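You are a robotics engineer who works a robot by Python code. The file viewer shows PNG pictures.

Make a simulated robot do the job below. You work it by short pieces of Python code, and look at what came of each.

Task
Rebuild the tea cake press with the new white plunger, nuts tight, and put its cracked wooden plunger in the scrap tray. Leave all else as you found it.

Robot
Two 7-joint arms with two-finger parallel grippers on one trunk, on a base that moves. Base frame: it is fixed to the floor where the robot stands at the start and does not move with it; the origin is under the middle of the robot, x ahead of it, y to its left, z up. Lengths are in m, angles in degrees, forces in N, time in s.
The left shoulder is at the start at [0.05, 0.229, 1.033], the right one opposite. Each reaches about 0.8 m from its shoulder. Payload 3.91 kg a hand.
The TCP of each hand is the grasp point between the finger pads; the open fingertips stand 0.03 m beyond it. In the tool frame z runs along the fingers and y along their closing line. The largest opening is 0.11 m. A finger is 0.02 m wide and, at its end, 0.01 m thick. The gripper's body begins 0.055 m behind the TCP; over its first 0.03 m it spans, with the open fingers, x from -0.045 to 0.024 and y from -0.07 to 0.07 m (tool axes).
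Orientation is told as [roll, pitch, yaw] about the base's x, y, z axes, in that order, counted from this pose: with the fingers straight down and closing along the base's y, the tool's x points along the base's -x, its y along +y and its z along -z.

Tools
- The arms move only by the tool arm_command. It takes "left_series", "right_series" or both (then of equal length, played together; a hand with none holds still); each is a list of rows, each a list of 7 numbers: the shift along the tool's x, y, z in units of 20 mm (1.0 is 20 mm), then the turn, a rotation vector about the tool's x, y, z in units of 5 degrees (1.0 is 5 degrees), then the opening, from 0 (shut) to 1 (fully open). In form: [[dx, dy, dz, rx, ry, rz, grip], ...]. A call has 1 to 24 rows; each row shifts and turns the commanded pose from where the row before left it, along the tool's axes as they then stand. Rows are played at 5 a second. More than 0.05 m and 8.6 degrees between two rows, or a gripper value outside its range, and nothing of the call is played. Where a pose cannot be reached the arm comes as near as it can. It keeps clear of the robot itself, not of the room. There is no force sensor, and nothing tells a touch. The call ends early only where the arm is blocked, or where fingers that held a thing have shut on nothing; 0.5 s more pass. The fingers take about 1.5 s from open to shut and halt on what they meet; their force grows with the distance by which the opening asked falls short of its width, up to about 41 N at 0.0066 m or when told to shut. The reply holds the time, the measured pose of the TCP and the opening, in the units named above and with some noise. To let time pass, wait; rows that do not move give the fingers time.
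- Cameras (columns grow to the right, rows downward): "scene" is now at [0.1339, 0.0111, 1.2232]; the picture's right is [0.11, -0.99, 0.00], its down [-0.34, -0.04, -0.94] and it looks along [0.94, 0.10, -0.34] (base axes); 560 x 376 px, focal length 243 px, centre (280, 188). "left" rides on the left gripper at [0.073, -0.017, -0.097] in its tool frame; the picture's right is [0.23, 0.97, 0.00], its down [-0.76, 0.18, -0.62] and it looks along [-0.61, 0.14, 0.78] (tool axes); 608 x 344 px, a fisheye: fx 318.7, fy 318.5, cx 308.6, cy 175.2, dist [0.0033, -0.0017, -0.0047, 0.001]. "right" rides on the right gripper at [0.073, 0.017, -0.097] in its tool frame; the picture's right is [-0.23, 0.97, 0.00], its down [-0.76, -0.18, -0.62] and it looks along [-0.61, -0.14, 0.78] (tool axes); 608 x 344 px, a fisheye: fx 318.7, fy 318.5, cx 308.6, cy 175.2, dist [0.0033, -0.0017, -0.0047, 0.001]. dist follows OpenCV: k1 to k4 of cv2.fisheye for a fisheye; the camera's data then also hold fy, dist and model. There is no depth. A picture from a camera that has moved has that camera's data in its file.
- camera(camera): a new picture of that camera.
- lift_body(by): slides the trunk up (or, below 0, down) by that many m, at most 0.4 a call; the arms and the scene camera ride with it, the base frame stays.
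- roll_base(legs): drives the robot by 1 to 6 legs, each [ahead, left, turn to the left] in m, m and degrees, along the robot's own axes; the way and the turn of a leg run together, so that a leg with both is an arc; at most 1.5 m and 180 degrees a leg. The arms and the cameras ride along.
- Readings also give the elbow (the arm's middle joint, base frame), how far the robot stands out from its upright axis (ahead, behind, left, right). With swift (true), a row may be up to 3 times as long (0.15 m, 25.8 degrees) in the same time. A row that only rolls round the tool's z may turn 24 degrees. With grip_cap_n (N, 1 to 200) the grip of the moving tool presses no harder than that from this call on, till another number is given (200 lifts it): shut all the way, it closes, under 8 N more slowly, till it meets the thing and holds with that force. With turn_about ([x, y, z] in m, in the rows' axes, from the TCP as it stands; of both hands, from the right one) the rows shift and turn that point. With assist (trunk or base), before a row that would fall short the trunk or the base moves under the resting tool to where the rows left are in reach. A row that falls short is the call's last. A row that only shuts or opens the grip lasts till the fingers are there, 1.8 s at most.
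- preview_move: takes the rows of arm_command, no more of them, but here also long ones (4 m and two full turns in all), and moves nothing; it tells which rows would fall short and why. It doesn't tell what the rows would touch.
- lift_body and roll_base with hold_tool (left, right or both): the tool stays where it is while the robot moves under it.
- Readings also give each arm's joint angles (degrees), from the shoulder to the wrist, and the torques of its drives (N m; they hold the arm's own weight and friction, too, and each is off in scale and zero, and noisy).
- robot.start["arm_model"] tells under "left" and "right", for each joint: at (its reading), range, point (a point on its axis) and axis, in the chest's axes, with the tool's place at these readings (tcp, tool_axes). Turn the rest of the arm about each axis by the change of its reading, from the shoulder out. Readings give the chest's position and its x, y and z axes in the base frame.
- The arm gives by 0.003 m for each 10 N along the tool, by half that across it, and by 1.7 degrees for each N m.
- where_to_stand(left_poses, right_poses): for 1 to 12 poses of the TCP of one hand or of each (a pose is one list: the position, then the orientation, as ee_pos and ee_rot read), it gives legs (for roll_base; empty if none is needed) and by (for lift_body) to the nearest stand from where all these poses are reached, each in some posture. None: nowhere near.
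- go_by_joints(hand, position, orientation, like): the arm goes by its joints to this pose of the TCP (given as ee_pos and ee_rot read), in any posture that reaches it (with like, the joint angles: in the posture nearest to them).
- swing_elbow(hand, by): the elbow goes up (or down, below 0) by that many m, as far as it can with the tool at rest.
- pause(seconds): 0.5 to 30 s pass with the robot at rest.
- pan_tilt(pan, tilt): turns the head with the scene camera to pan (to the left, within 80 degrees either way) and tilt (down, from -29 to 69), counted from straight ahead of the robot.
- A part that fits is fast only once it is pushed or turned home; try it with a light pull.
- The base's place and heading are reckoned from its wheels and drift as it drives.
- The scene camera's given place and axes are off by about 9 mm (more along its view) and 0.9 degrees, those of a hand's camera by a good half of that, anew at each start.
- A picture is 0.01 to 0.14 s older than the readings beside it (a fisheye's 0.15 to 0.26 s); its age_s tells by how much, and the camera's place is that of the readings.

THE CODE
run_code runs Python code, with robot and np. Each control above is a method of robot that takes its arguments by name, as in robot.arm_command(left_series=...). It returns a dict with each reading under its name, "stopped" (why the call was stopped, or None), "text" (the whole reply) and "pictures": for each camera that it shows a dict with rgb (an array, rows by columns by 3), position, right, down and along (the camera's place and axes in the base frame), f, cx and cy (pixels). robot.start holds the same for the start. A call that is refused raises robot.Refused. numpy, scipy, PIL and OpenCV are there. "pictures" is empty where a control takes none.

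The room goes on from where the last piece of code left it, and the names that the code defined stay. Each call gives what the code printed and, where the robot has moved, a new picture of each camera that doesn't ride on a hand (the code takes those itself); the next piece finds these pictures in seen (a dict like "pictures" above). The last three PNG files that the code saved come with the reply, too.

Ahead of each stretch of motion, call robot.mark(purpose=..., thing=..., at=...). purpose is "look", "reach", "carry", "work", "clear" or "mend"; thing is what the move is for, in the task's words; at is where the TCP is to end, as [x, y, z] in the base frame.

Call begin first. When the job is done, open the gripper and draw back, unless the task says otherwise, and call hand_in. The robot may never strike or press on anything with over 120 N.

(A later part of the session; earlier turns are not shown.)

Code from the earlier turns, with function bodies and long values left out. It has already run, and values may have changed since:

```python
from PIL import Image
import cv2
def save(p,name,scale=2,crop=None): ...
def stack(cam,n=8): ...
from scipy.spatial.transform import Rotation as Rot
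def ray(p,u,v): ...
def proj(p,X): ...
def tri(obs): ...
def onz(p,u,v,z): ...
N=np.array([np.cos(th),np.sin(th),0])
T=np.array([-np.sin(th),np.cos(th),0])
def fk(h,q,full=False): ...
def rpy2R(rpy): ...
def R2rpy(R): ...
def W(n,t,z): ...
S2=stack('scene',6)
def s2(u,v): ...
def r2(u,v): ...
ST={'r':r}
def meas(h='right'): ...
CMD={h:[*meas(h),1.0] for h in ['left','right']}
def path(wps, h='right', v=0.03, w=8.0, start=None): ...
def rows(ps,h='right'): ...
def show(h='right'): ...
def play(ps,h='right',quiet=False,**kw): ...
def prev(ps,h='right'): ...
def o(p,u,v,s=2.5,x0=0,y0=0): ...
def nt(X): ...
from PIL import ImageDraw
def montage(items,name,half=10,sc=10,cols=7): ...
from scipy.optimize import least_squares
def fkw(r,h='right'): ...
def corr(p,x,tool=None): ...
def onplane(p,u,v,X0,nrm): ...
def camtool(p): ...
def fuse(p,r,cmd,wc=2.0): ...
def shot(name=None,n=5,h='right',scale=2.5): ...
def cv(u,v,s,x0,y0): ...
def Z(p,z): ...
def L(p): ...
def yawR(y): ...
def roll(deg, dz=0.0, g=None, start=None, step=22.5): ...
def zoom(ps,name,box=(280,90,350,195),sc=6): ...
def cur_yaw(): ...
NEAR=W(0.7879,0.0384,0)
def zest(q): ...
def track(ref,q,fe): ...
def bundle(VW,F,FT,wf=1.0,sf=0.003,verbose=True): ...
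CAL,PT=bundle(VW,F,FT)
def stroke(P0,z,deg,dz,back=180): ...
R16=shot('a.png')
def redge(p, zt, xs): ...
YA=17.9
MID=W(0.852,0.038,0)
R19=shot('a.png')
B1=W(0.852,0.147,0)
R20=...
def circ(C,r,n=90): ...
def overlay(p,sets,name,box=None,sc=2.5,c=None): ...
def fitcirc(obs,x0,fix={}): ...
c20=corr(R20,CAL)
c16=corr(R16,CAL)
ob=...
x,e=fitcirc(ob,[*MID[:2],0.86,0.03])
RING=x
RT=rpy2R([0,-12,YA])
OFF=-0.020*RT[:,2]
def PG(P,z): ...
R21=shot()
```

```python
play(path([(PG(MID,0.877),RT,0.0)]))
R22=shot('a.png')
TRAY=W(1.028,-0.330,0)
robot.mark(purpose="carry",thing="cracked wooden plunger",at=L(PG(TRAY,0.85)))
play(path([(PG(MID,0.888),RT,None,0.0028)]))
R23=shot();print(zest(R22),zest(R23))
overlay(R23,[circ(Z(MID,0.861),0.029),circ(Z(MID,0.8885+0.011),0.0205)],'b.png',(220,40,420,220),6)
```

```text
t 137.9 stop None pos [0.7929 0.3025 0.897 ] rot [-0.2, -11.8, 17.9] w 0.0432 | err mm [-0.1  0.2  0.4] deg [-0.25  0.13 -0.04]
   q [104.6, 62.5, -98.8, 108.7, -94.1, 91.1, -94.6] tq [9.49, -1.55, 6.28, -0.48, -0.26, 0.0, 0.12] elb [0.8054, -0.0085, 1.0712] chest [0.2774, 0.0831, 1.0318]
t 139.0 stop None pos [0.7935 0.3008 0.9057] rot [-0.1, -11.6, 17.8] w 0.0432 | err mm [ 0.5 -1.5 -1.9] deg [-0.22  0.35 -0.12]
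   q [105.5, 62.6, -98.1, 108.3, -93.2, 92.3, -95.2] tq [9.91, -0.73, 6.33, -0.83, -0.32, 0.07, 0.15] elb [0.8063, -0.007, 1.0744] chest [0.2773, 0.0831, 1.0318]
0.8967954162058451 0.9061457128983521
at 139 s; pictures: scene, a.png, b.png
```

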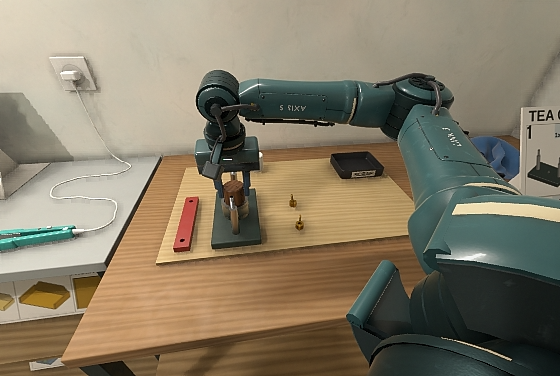

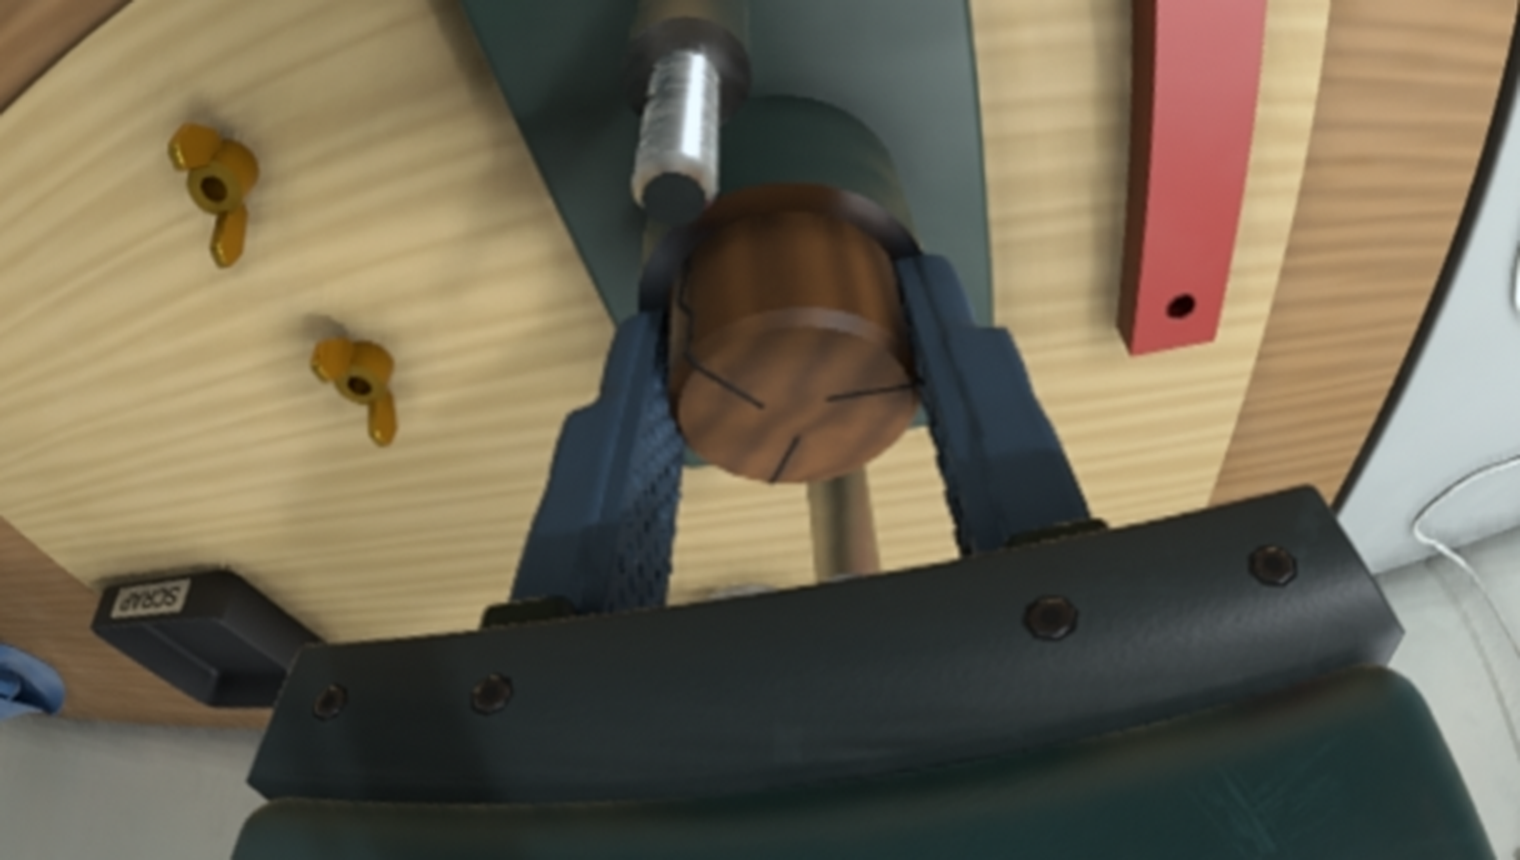

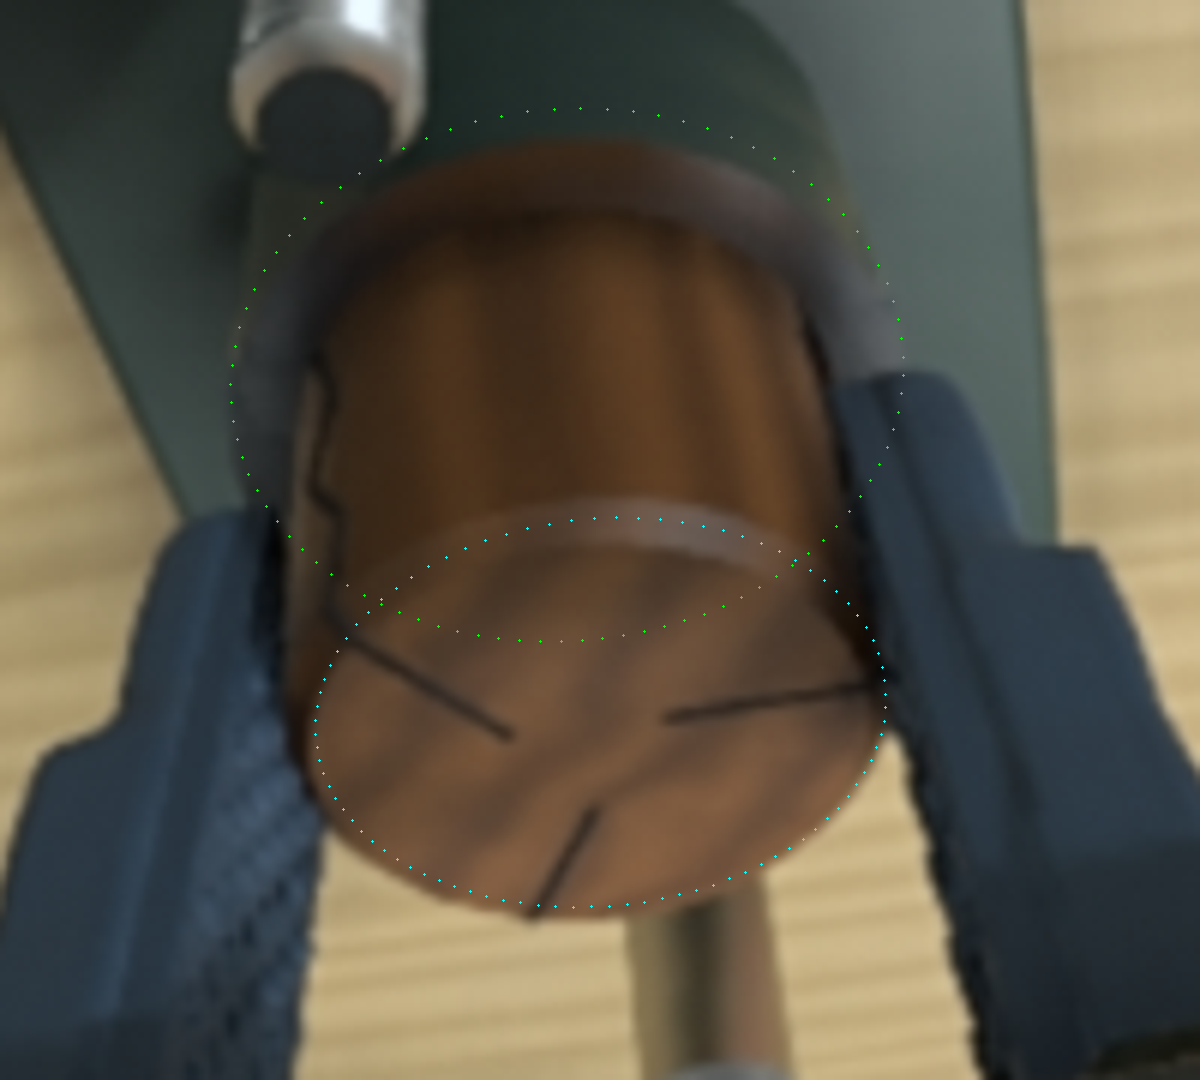

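```python
def relpose(ref,q,fe,guess=True,win=15):
    # fe: (u,v at 2.5x in ref, world z); returns tool pose of q in ref's world
    g0=cv2.cvtColor(ref['rgb'],cv2.COLOR_RGB2GRAY);g1=cv2.cvtColor(q['rgb'],cv2.COLOR_RGB2GRAY)
    c=corr(ref,CAL);p0=np.array([o(c,u,v)[1:] for u,v,z in fe],np.float32);X=np.array([onz(*o(c,u,v),z) for u,v,z in fe])
    pg=proj(corr(q,CAL),X).astype(np.float32)
    p1,st,er=cv2.calcOpticalFlowPyrLK(g0,g1,p0,pg,winSize=(win,win),maxLevel=1,flags=cv2.OPTFLOW_USE_INITIAL_FLOW)
    t,R=q['tool']
    s=least_squares(lambda x:np.r_[(proj(corr(q,CAL,(t+x[:3],Rot.from_rotvec(x[3:]).as_matrix()@R)),X)-p1).ravel(),x[3:]*30],np.zeros(6),x_scale=0.001,loss='soft_l1',f_scale=0.3)
    tq=(t+s.x[:3],Rot.from_rotvec(s.x[3:]).as_matrix()@R)
    print('rel to ref (n,t,z) mm',nt(tq[0]-ref['tool'][0])*1000,'deg',np.round(np.degrees(nt(Rot.from_matrix(tq[1]@ref['tool'][1].T).as_rotvec())),2),'res',np.round(np.abs(s.fun).max(),2))
    return tq
FE22=[(213,187,0.819),(359,385,0.819),(1181,306,0.821),(1132,354,0.821),(1215,340,0.821),(150,598,0.82),(672,180,0.918),(94,627,0.83)]
tq=relpose(R22,R23,FE22)
overlay(R23,[circ(Z(MID,0.861),0.029),circ(Z(NEAR,0.9183),0.003,20)],'b.png',(220,40,420,220),5,c=corr(R23,CAL,tq))
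overlay(R22,[circ(Z(MID,0.861),0.029),circ(Z(NEAR,0.9183),0.003,20)],'a.png',(220,40,420,220),5)
S23=stack('scene',4);zoom([S2,S23],'c.png',(200,160,270,260),8)
```

```text
rel to ref (n,t,z) mm [ 0.  -0.9  8.3] deg [-0.03  0.02  0.01] res 0.21
at 139 s; pictures: b.png, a.png, c.png
```

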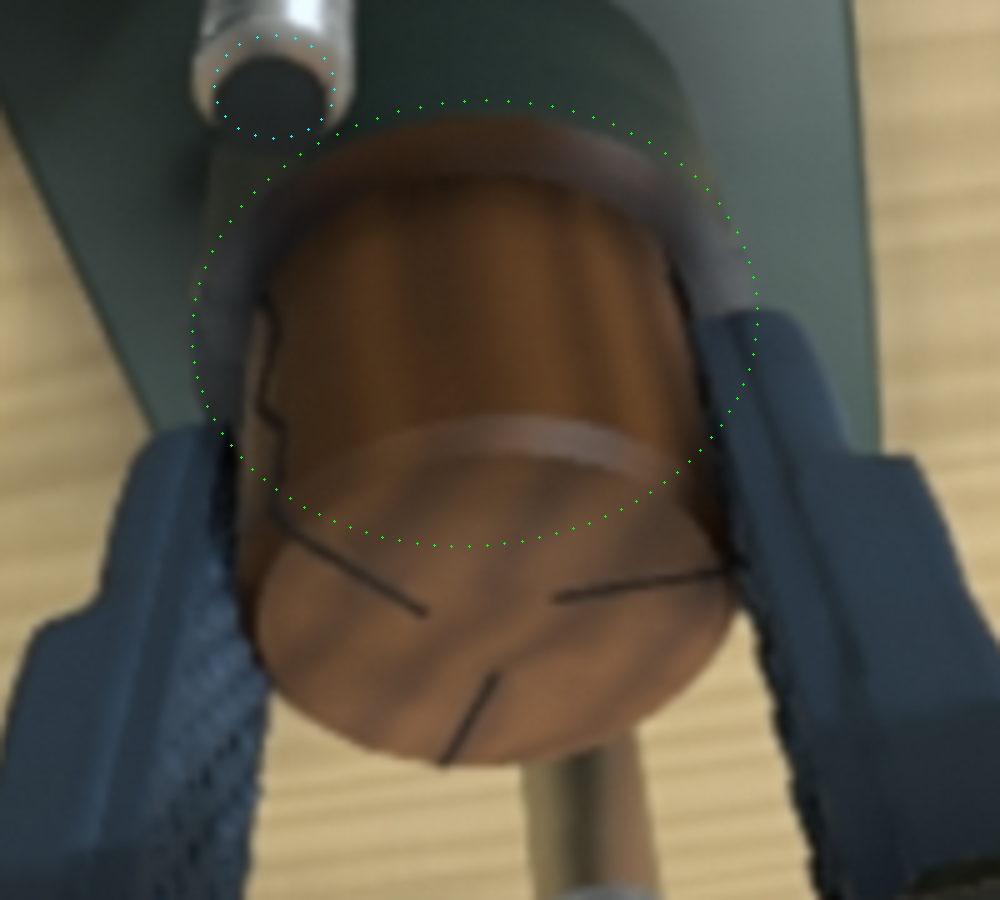

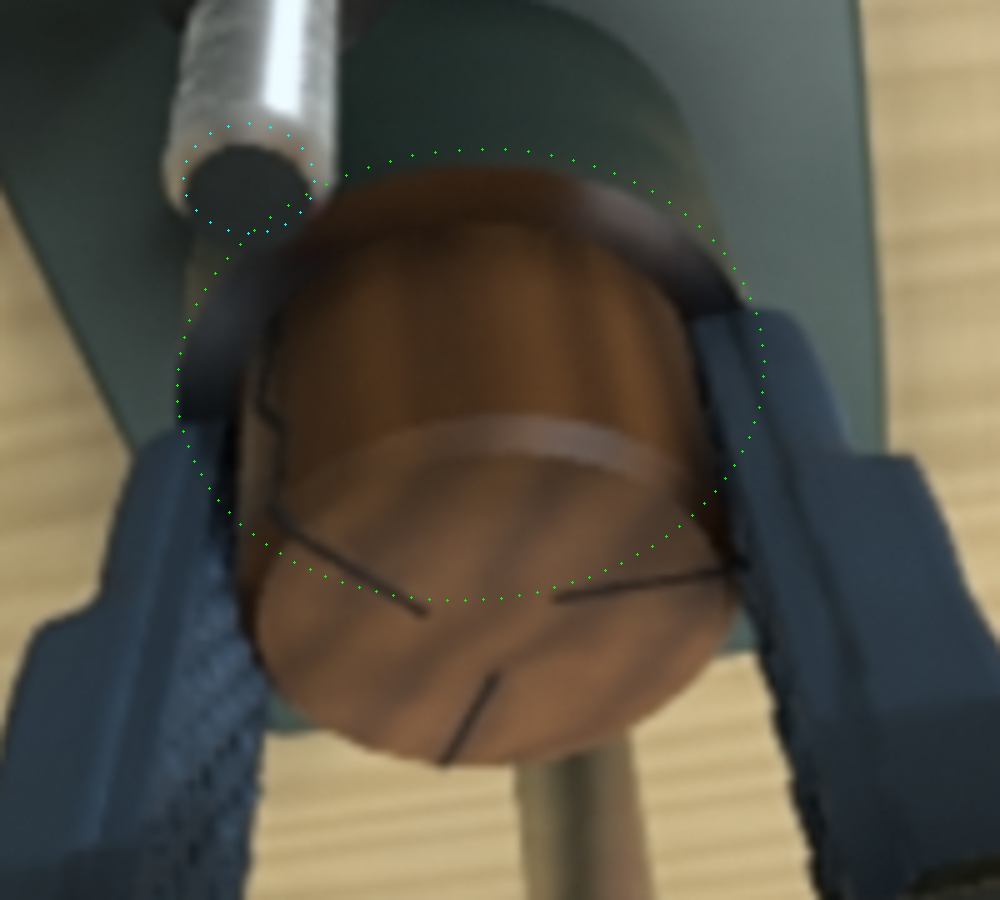

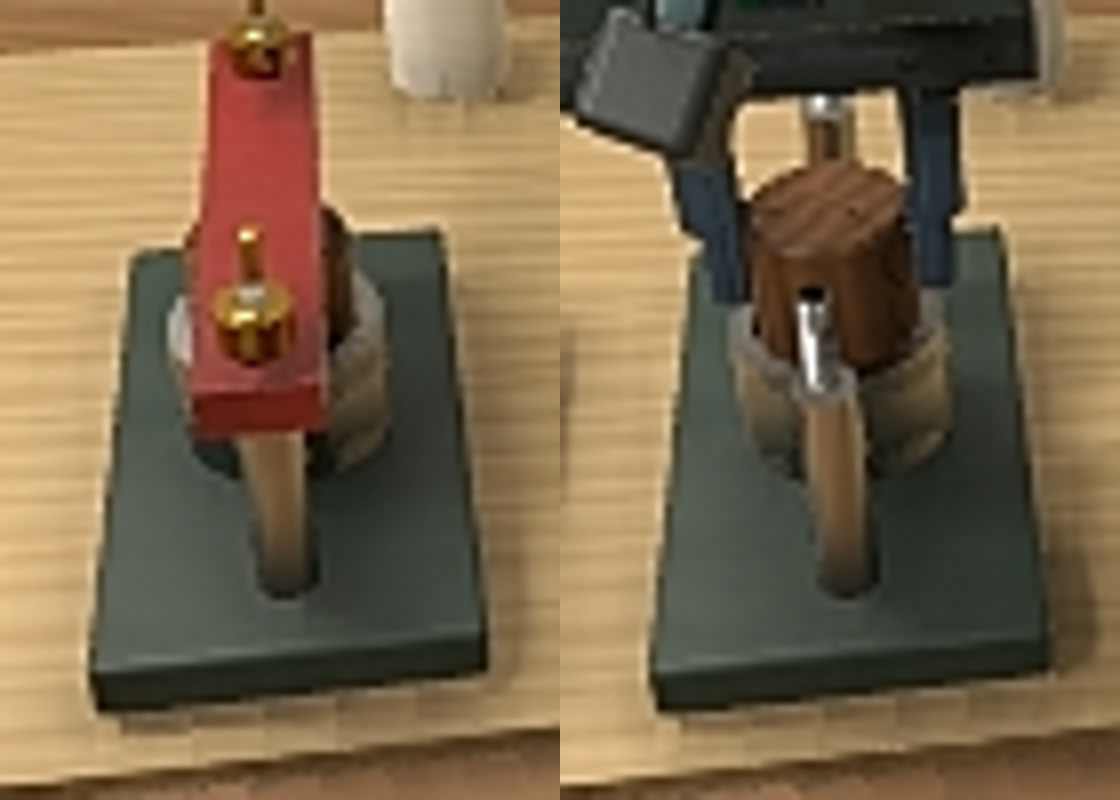

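```python
print('card top-left',nt(onplane(*o(S2,1302,270),W(0,-0.486,0),T)))
TRAY=W(1.03,-0.325,0)
ps=path([(PG(MID,0.904),RT,None,0.004),(PG(MID,0.924),RT,None,0.01),(PG(W(0.855,-0.02,0),0.935),RT,None,0.022),(PG(W(0.89,-0.075,0),0.935),RT,None),(PG(W(0.99,-0.18,0),0.925),RT,None),(PG(W(1.025,-0.295,0),0.91),RT,None),(PG(TRAY,0.89),RT,None,0.02),(PG(TRAY,0.872),RT,None,0.009),(PG(TRAY,0.87),RT,None)])
print(len(ps));prev(ps)
```

```text
card top-left [ 0.7741 -0.486   1.0665]
27
every row is in reach
at 139 s; pictures: scene
```

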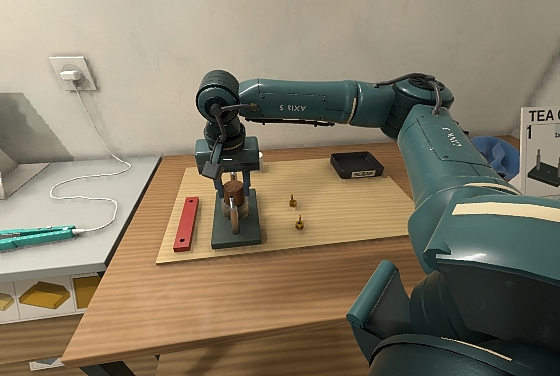

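```python
play(ps[:4],quiet=True);R24=shot(n=3)
play(ps[4:])
R25=shot('a.png');print(zest(R25),nt(np.array(ST['r']['right_elbow'])))
S25=stack('scene',4);zoom([S2,S25],'c.png',(200,150,270,260),8)
```

```text
t 145.3 stop None pos [1.0768 0.0128 0.8901] rot [-0.1, -12.0, 17.9] w 0.0432 | err mm [ 0.8 -0.8  0.5] deg [-0.09 -0.03 -0.02]
   q [104.1, 88.4, -96.0, 62.3, -96.4, 85.7, -166.5] tq [4.71, -4.17, 5.83, 0.53, -0.01, -0.26, 0.07] elb [0.7726, -0.1378, 1.039] chest [0.2772, 0.0832, 1.0333]
0.8893792932421691 [ 0.6903 -0.3734  1.039 ]
at 145 s; pictures: scene, a.png, c.png
```

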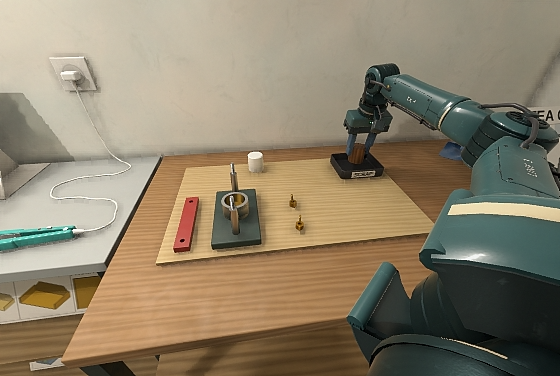

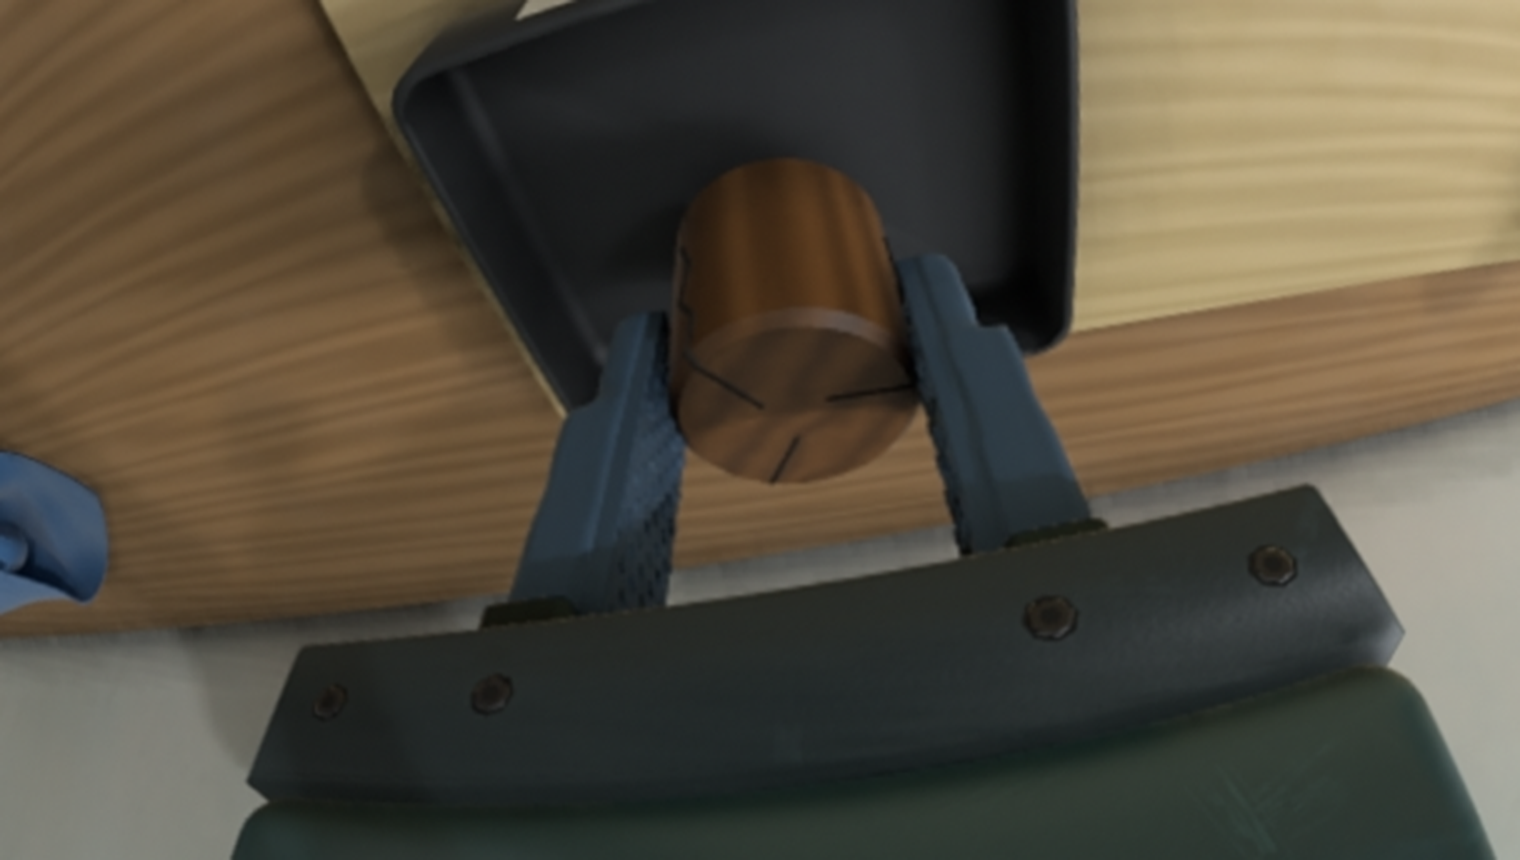

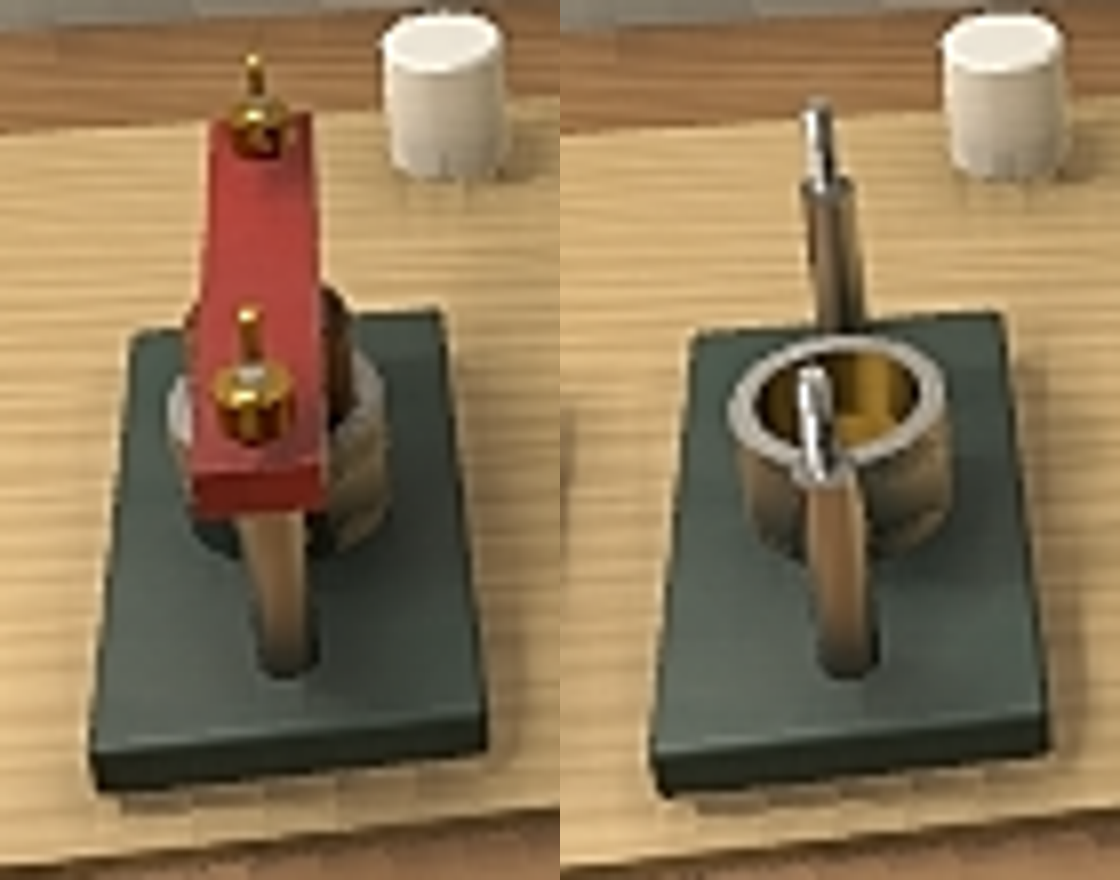

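```python
cN=corr(R25,CAL,(PG(np.zeros(3),0),RT))   # hand frame with the grip point at the origin
top=[(679,415),(700,456),(740,478),(790,483),(850,469),(895,440),(917,400)]
x,e=fitcirc([o(cN,*uv) for uv in [(700,456),(740,478),(790,483),(850,469),(895,440),(800,328),(860,335),(740,336)]],[0,0,0.012,0.0205],{3:0.0202});print('top',nt(x[:3]),x[3],e)
for H in [0.048,0.05,0.052]:
    print(H,(proj(cN,circ([x[0],x[1],x[2]-H+0.002],0.022))[:,1].min()+.5)*2.5)
play(path([(PG(TRAY,0.855),RT,None,0.005),(PG(TRAY,0.848),RT,None,0.0024)]))
R26=shot('a.png');print(zest(R26),CMD['right'][0])
```

```text
top [ 0.0006 -0.0003  0.0133] 0.020196531941060535 0.000495435929631801
0.048 162.99839742176314
0.05 157.96921247858054
0.052 153.0472547401131
t 146.8 stop None pos [1.0763 0.012  0.8685] rot [-0.1, -12.0, 17.9] w 0.0432 | err mm [ 0.3 -1.6  0.9] deg [-0.09 -0.03 -0.02]
   q [101.4, 88.9, -97.4, 62.8, -94.6, 82.0, -166.1] tq [4.8, -2.94, 5.96, 0.08, -0.05, -0.18, 0.12] elb [0.7755, -0.1418, 1.0364] chest [0.2772, 0.0832, 1.0333]
0.868132472335855 [1.076  0.0136 0.8676]
at 147 s; pictures: scene, a.png
```

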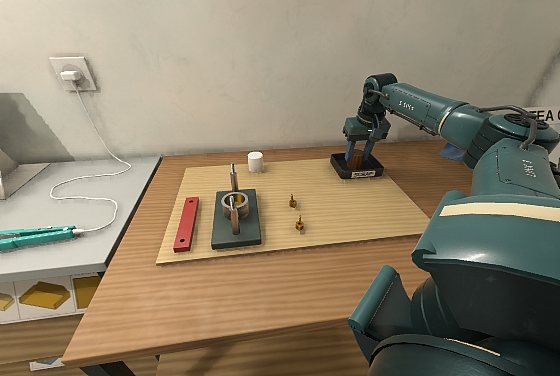

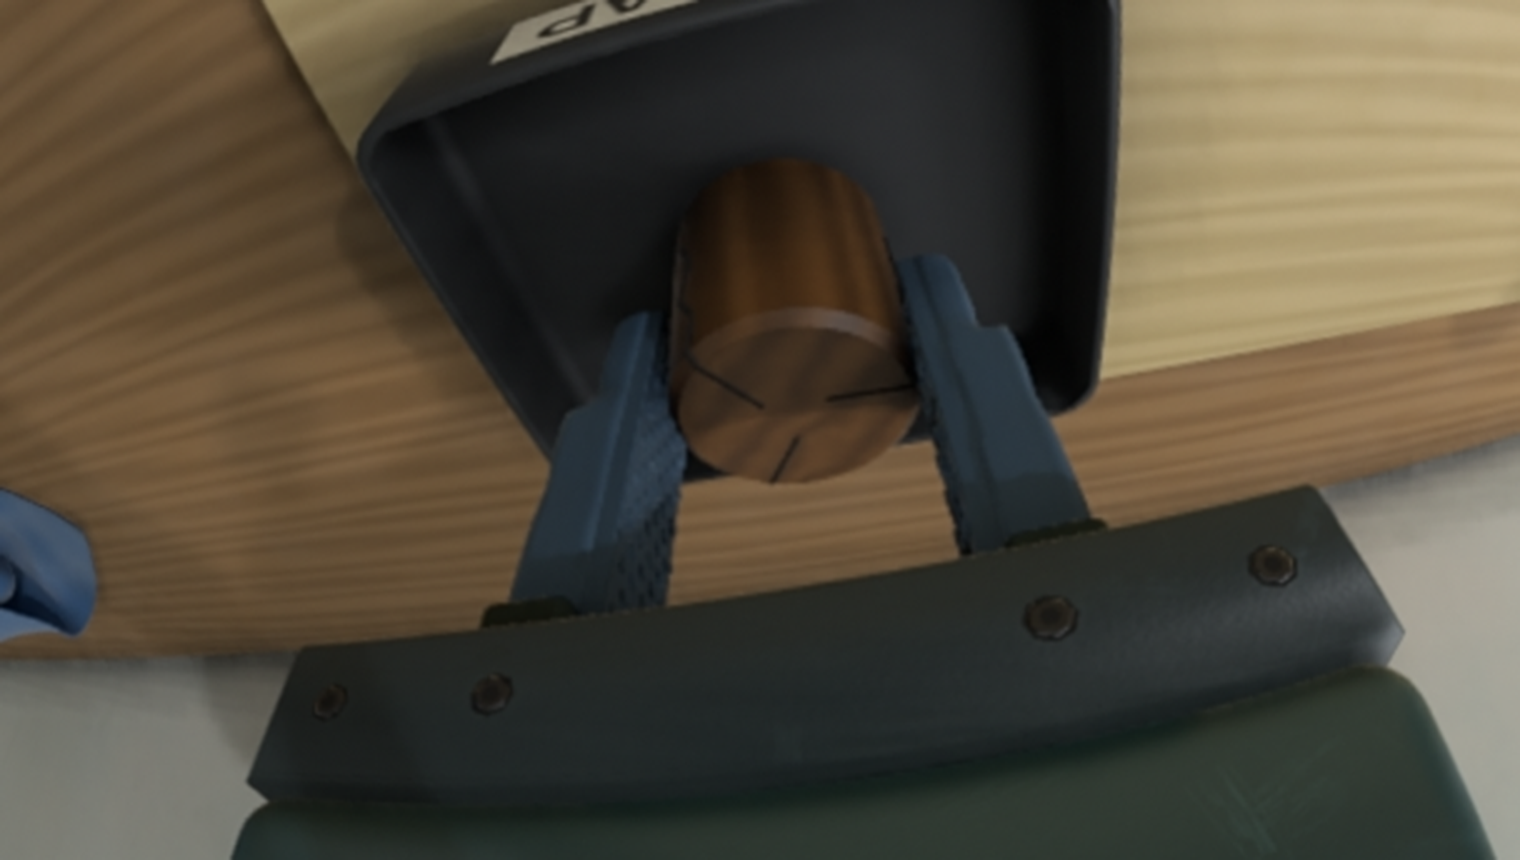

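```python
play(path([(PG(TRAY,0.8455),RT,None)]))
robot.mark(purpose="clear",thing="cracked wooden plunger",at=L(PG(TRAY,0.89)))
play(path([(PG(TRAY,0.8455),RT,0.066),(PG(TRAY,0.89),RT,None,0.023)]),quiet=True)
R27=shot('b.png',n=2)
WH=W(1.064,-0.0215,0)
robot.mark(purpose="reach",thing="new white plunger",at=L(PG(WH,0.845)))
play(path([(PG(W(1.035,-0.29,0),0.91),RT,None,0.04),(PG(W(1.06,-0.05,0),0.91),RT,None,0.035),(PG(WH,0.895),RT,None,0.017),(PG(WH,0.877),RT,None,0.009),(PG(WH,0.875),RT,None)]))
R28=shot();print(zest(R28))
overlay(R28,[circ(Z(WH,0.858),0.0202),circ(Z(WH,0.81),0.022)],'a.png',(220,20,420,200),6)
```

```text
t 147.2 stop None pos [1.0762 0.012  0.8684] rot [-0.1, -12.1, 18.0] w 0.0432 | err mm [ 0.2 -1.6  3.3] deg [-0.06 -0.13  0.08]
   q [101.3, 88.9, -97.4, 62.8, -94.6, 81.8, -166.1] tq [2.32, -3.0, 4.31, 0.57, 0.34, -0.05, 0.16] elb [0.7755, -0.1418, 1.0364] chest [0.2767, 0.0834, 1.0336]
t 152.1 stop None pos [1.0127 0.3119 0.8923] rot [-0.2, -12.1, 18.1] w 0.0655 | err mm [-0.3 -0.5 -2.3] deg [-0.16 -0.16  0.16]
   q [99.6, 51.8, -99.2, 53.2, -92.4, 83.2, -138.8] tq [12.92, -1.36, 5.46, -1.05, -0.18, 0.02, 0.09] elb [0.8027, 0.054, 1.066] chest [0.2769, 0.0843, 1.0326]
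0.8928404838513115
at 152 s; pictures: scene, b.png, a.png
```

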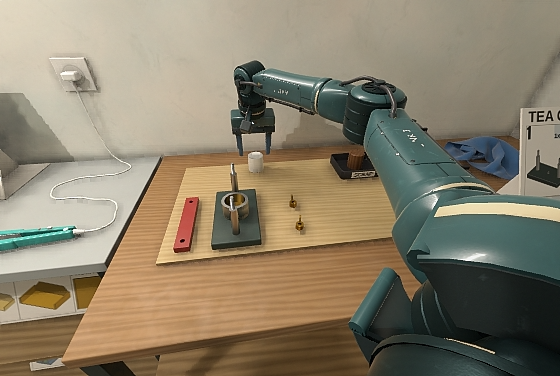

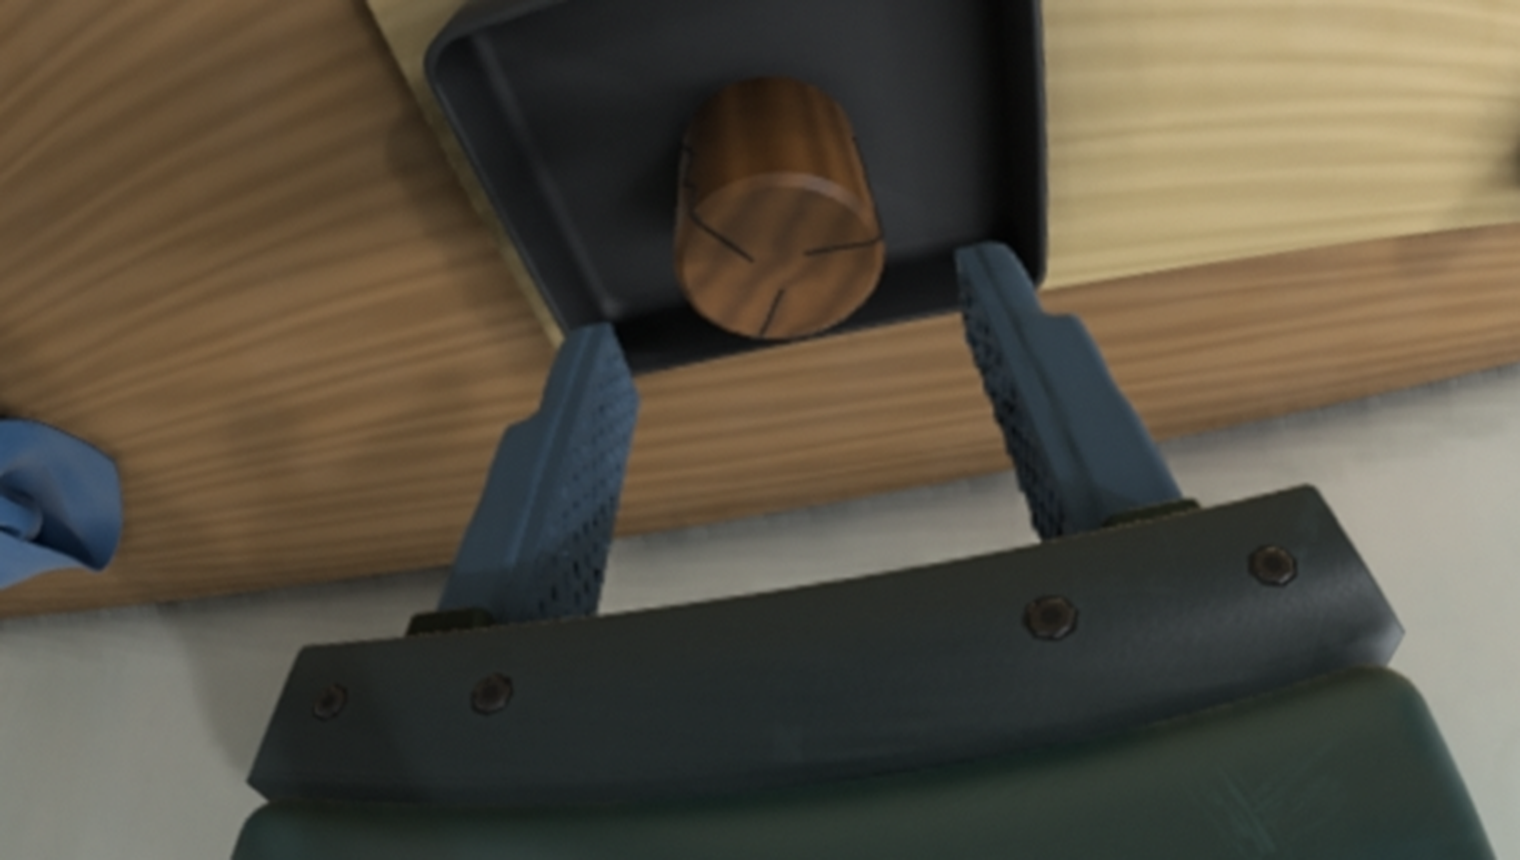

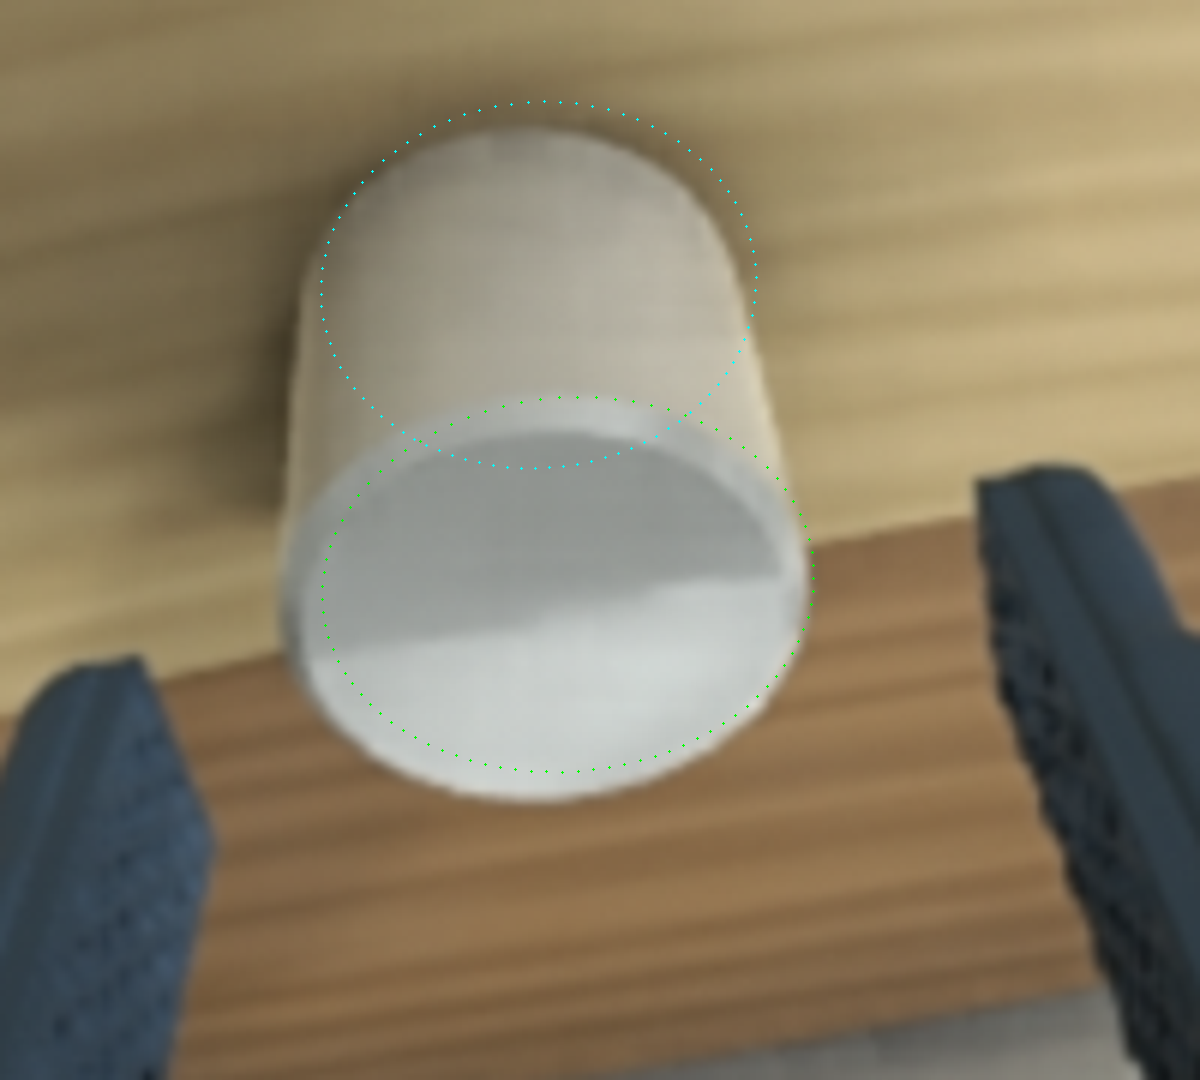

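```python
c=corr(R28,CAL,(Z(R28['tool'][0],0.8933),R28['tool'][1]))
x,e=fitcirc([o(c,u,v,6,220,20) for u,v in [(560,432),(680,457),(765,535),(440,457),(340,535),(305,620),(540,800),(420,781),(660,775)]],[*WH[:2],0.858,0.0202],{2:0.858});print(nt(x[:3]),x[3],e)
WH=Z(x,0)-0.0005*N
play(path([(PG(WH,0.851),RT,None,0.012),(PG(WH,0.845),RT,0.058,0.003),(PG(WH,0.845),RT,0.0)]))
R29=shot();print(zest(R29));zoom([R25,R29],'a.png',(250,45,380,205),6)
```

```text
[ 1.0669 -0.024   0.858 ] 0.020266047792781017 0.0003216418737906693
t 154.2 stop None pos [1.0157 0.3094 0.8641] rot [-0.2, -12.1, 18.0] w 0.0431 | err mm [-0.3 -1.4 -0.5] deg [-0.16 -0.16  0.06]
   q [96.3, 52.1, -99.3, 52.9, -92.4, 79.9, -138.9] tq [12.81, -0.8, 5.22, -0.39, -0.14, -0.14, 0.14] elb [0.8067, 0.0536, 1.0531] chest [0.2769, 0.0843, 1.0326]
0.8640642532816054
at 154 s; pictures: scene, a.png
```

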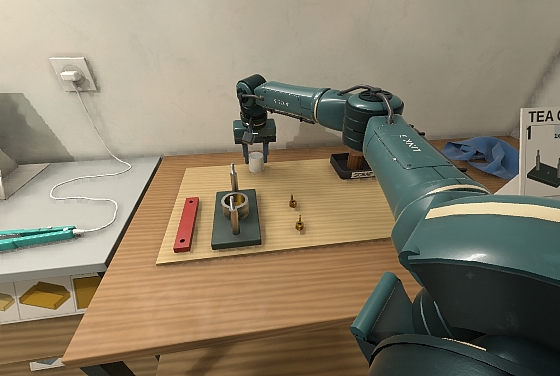

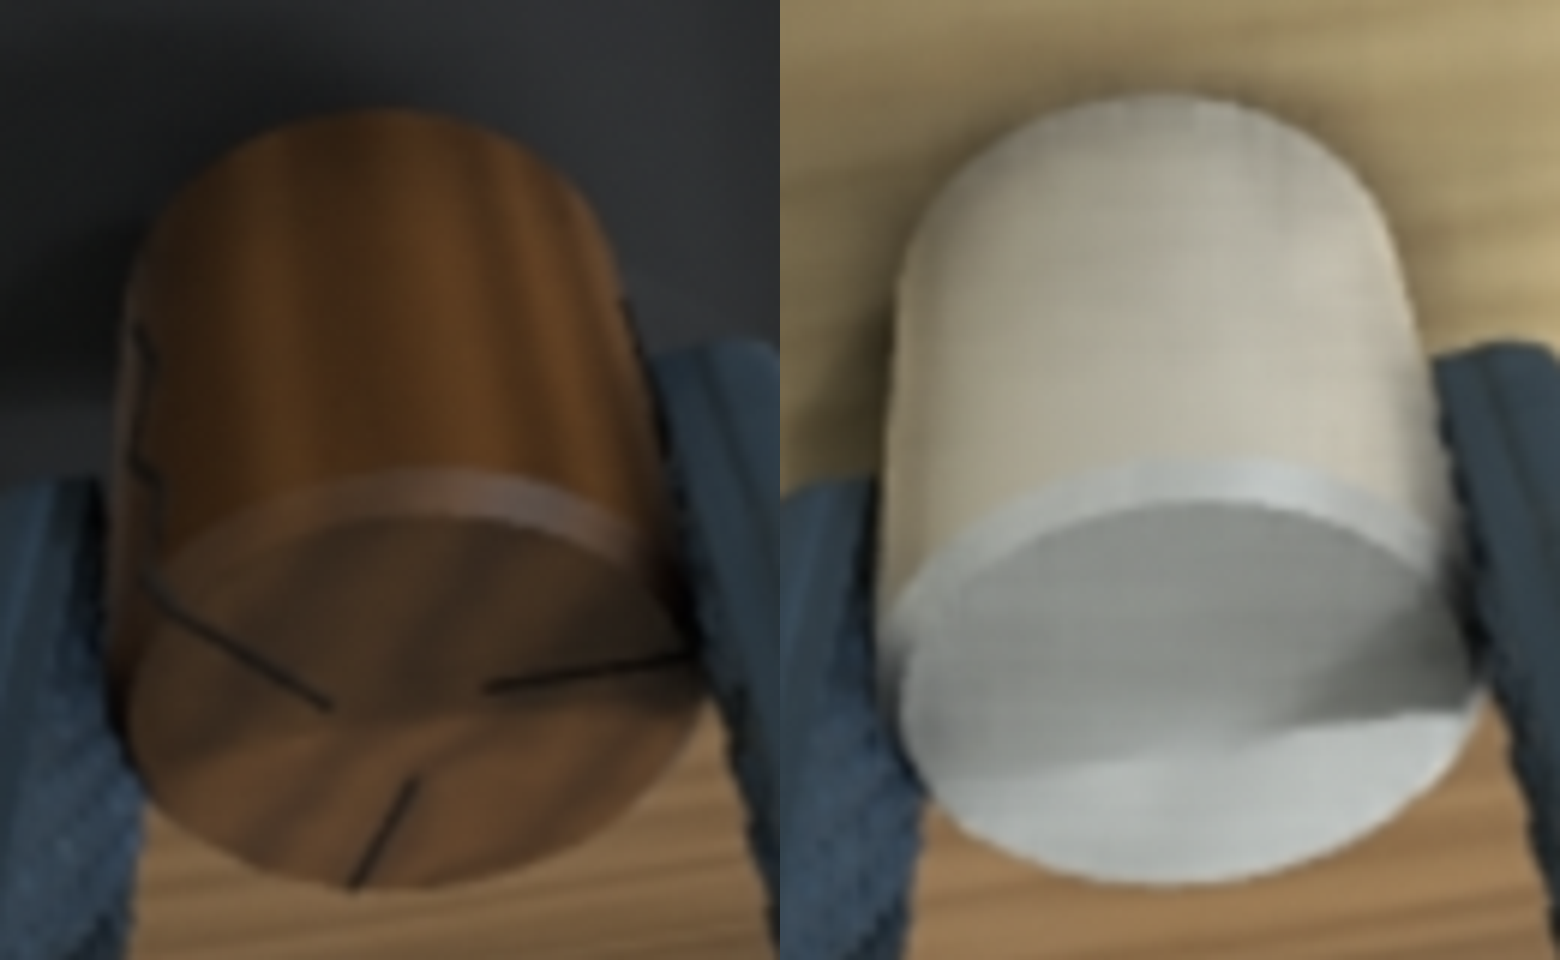

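```python
robot.mark(purpose="carry",thing="new white plunger",at=L(PG(MID,0.877)))
M2=MID+0.0004*N
play(path([(PG(WH,0.855),RT,None,0.01),(PG(W(1.06,-0.025,0),0.895),RT,None,0.021),(PG(W(1.0,-0.033,0),0.93),RT,None),(PG(W(0.885,-0.033,0),0.932),RT,None),(PG(W(0.855,-0.005,0),0.93),RT,None,0.021),(PG(M2,0.92),RT,None,0.016),(PG(M2,0.906),RT,None,0.007),(PG(M2,0.904),RT,None)]))
R30=shot('a.png');print(zest(R30));zoom([R24,R30],'b.png',(250,20,380,205),5.0.__int__())
print('R24');relpose(R22,R24,FE22[:6]+FE22[7:]);print('R30');tq=relpose(R22,R30,FE22[:6]+FE22[7:])
```

```text
t 158.2 stop None pos [0.7933 0.3022 0.9232] rot [-0.2, -12.1, 18.0] w 0.0431 | err mm [-0.1 -0.2 -0.4] deg [-0.16 -0.16  0.06]
   q [107.6, 61.9, -97.8, 107.5, -91.9, 94.1, -95.6] tq [9.71, -1.57, 6.73, -0.83, -0.31, -0.03, 0.09] elb [0.805, -0.0054, 1.0799] chest [0.2777, 0.0838, 1.0333]
0.9234279232319611
R24
rel to ref (n,t,z) mm [ 0.6 -0.9 26. ] deg [-0.12 -0.17  0.  ] res 0.17
R30
rel to ref (n,t,z) mm [ 1.5 -0.2 27.6] deg [-0.19 -0.37 -0.05] res 0.18
at 158 s; pictures: scene, a.png, b.png
```

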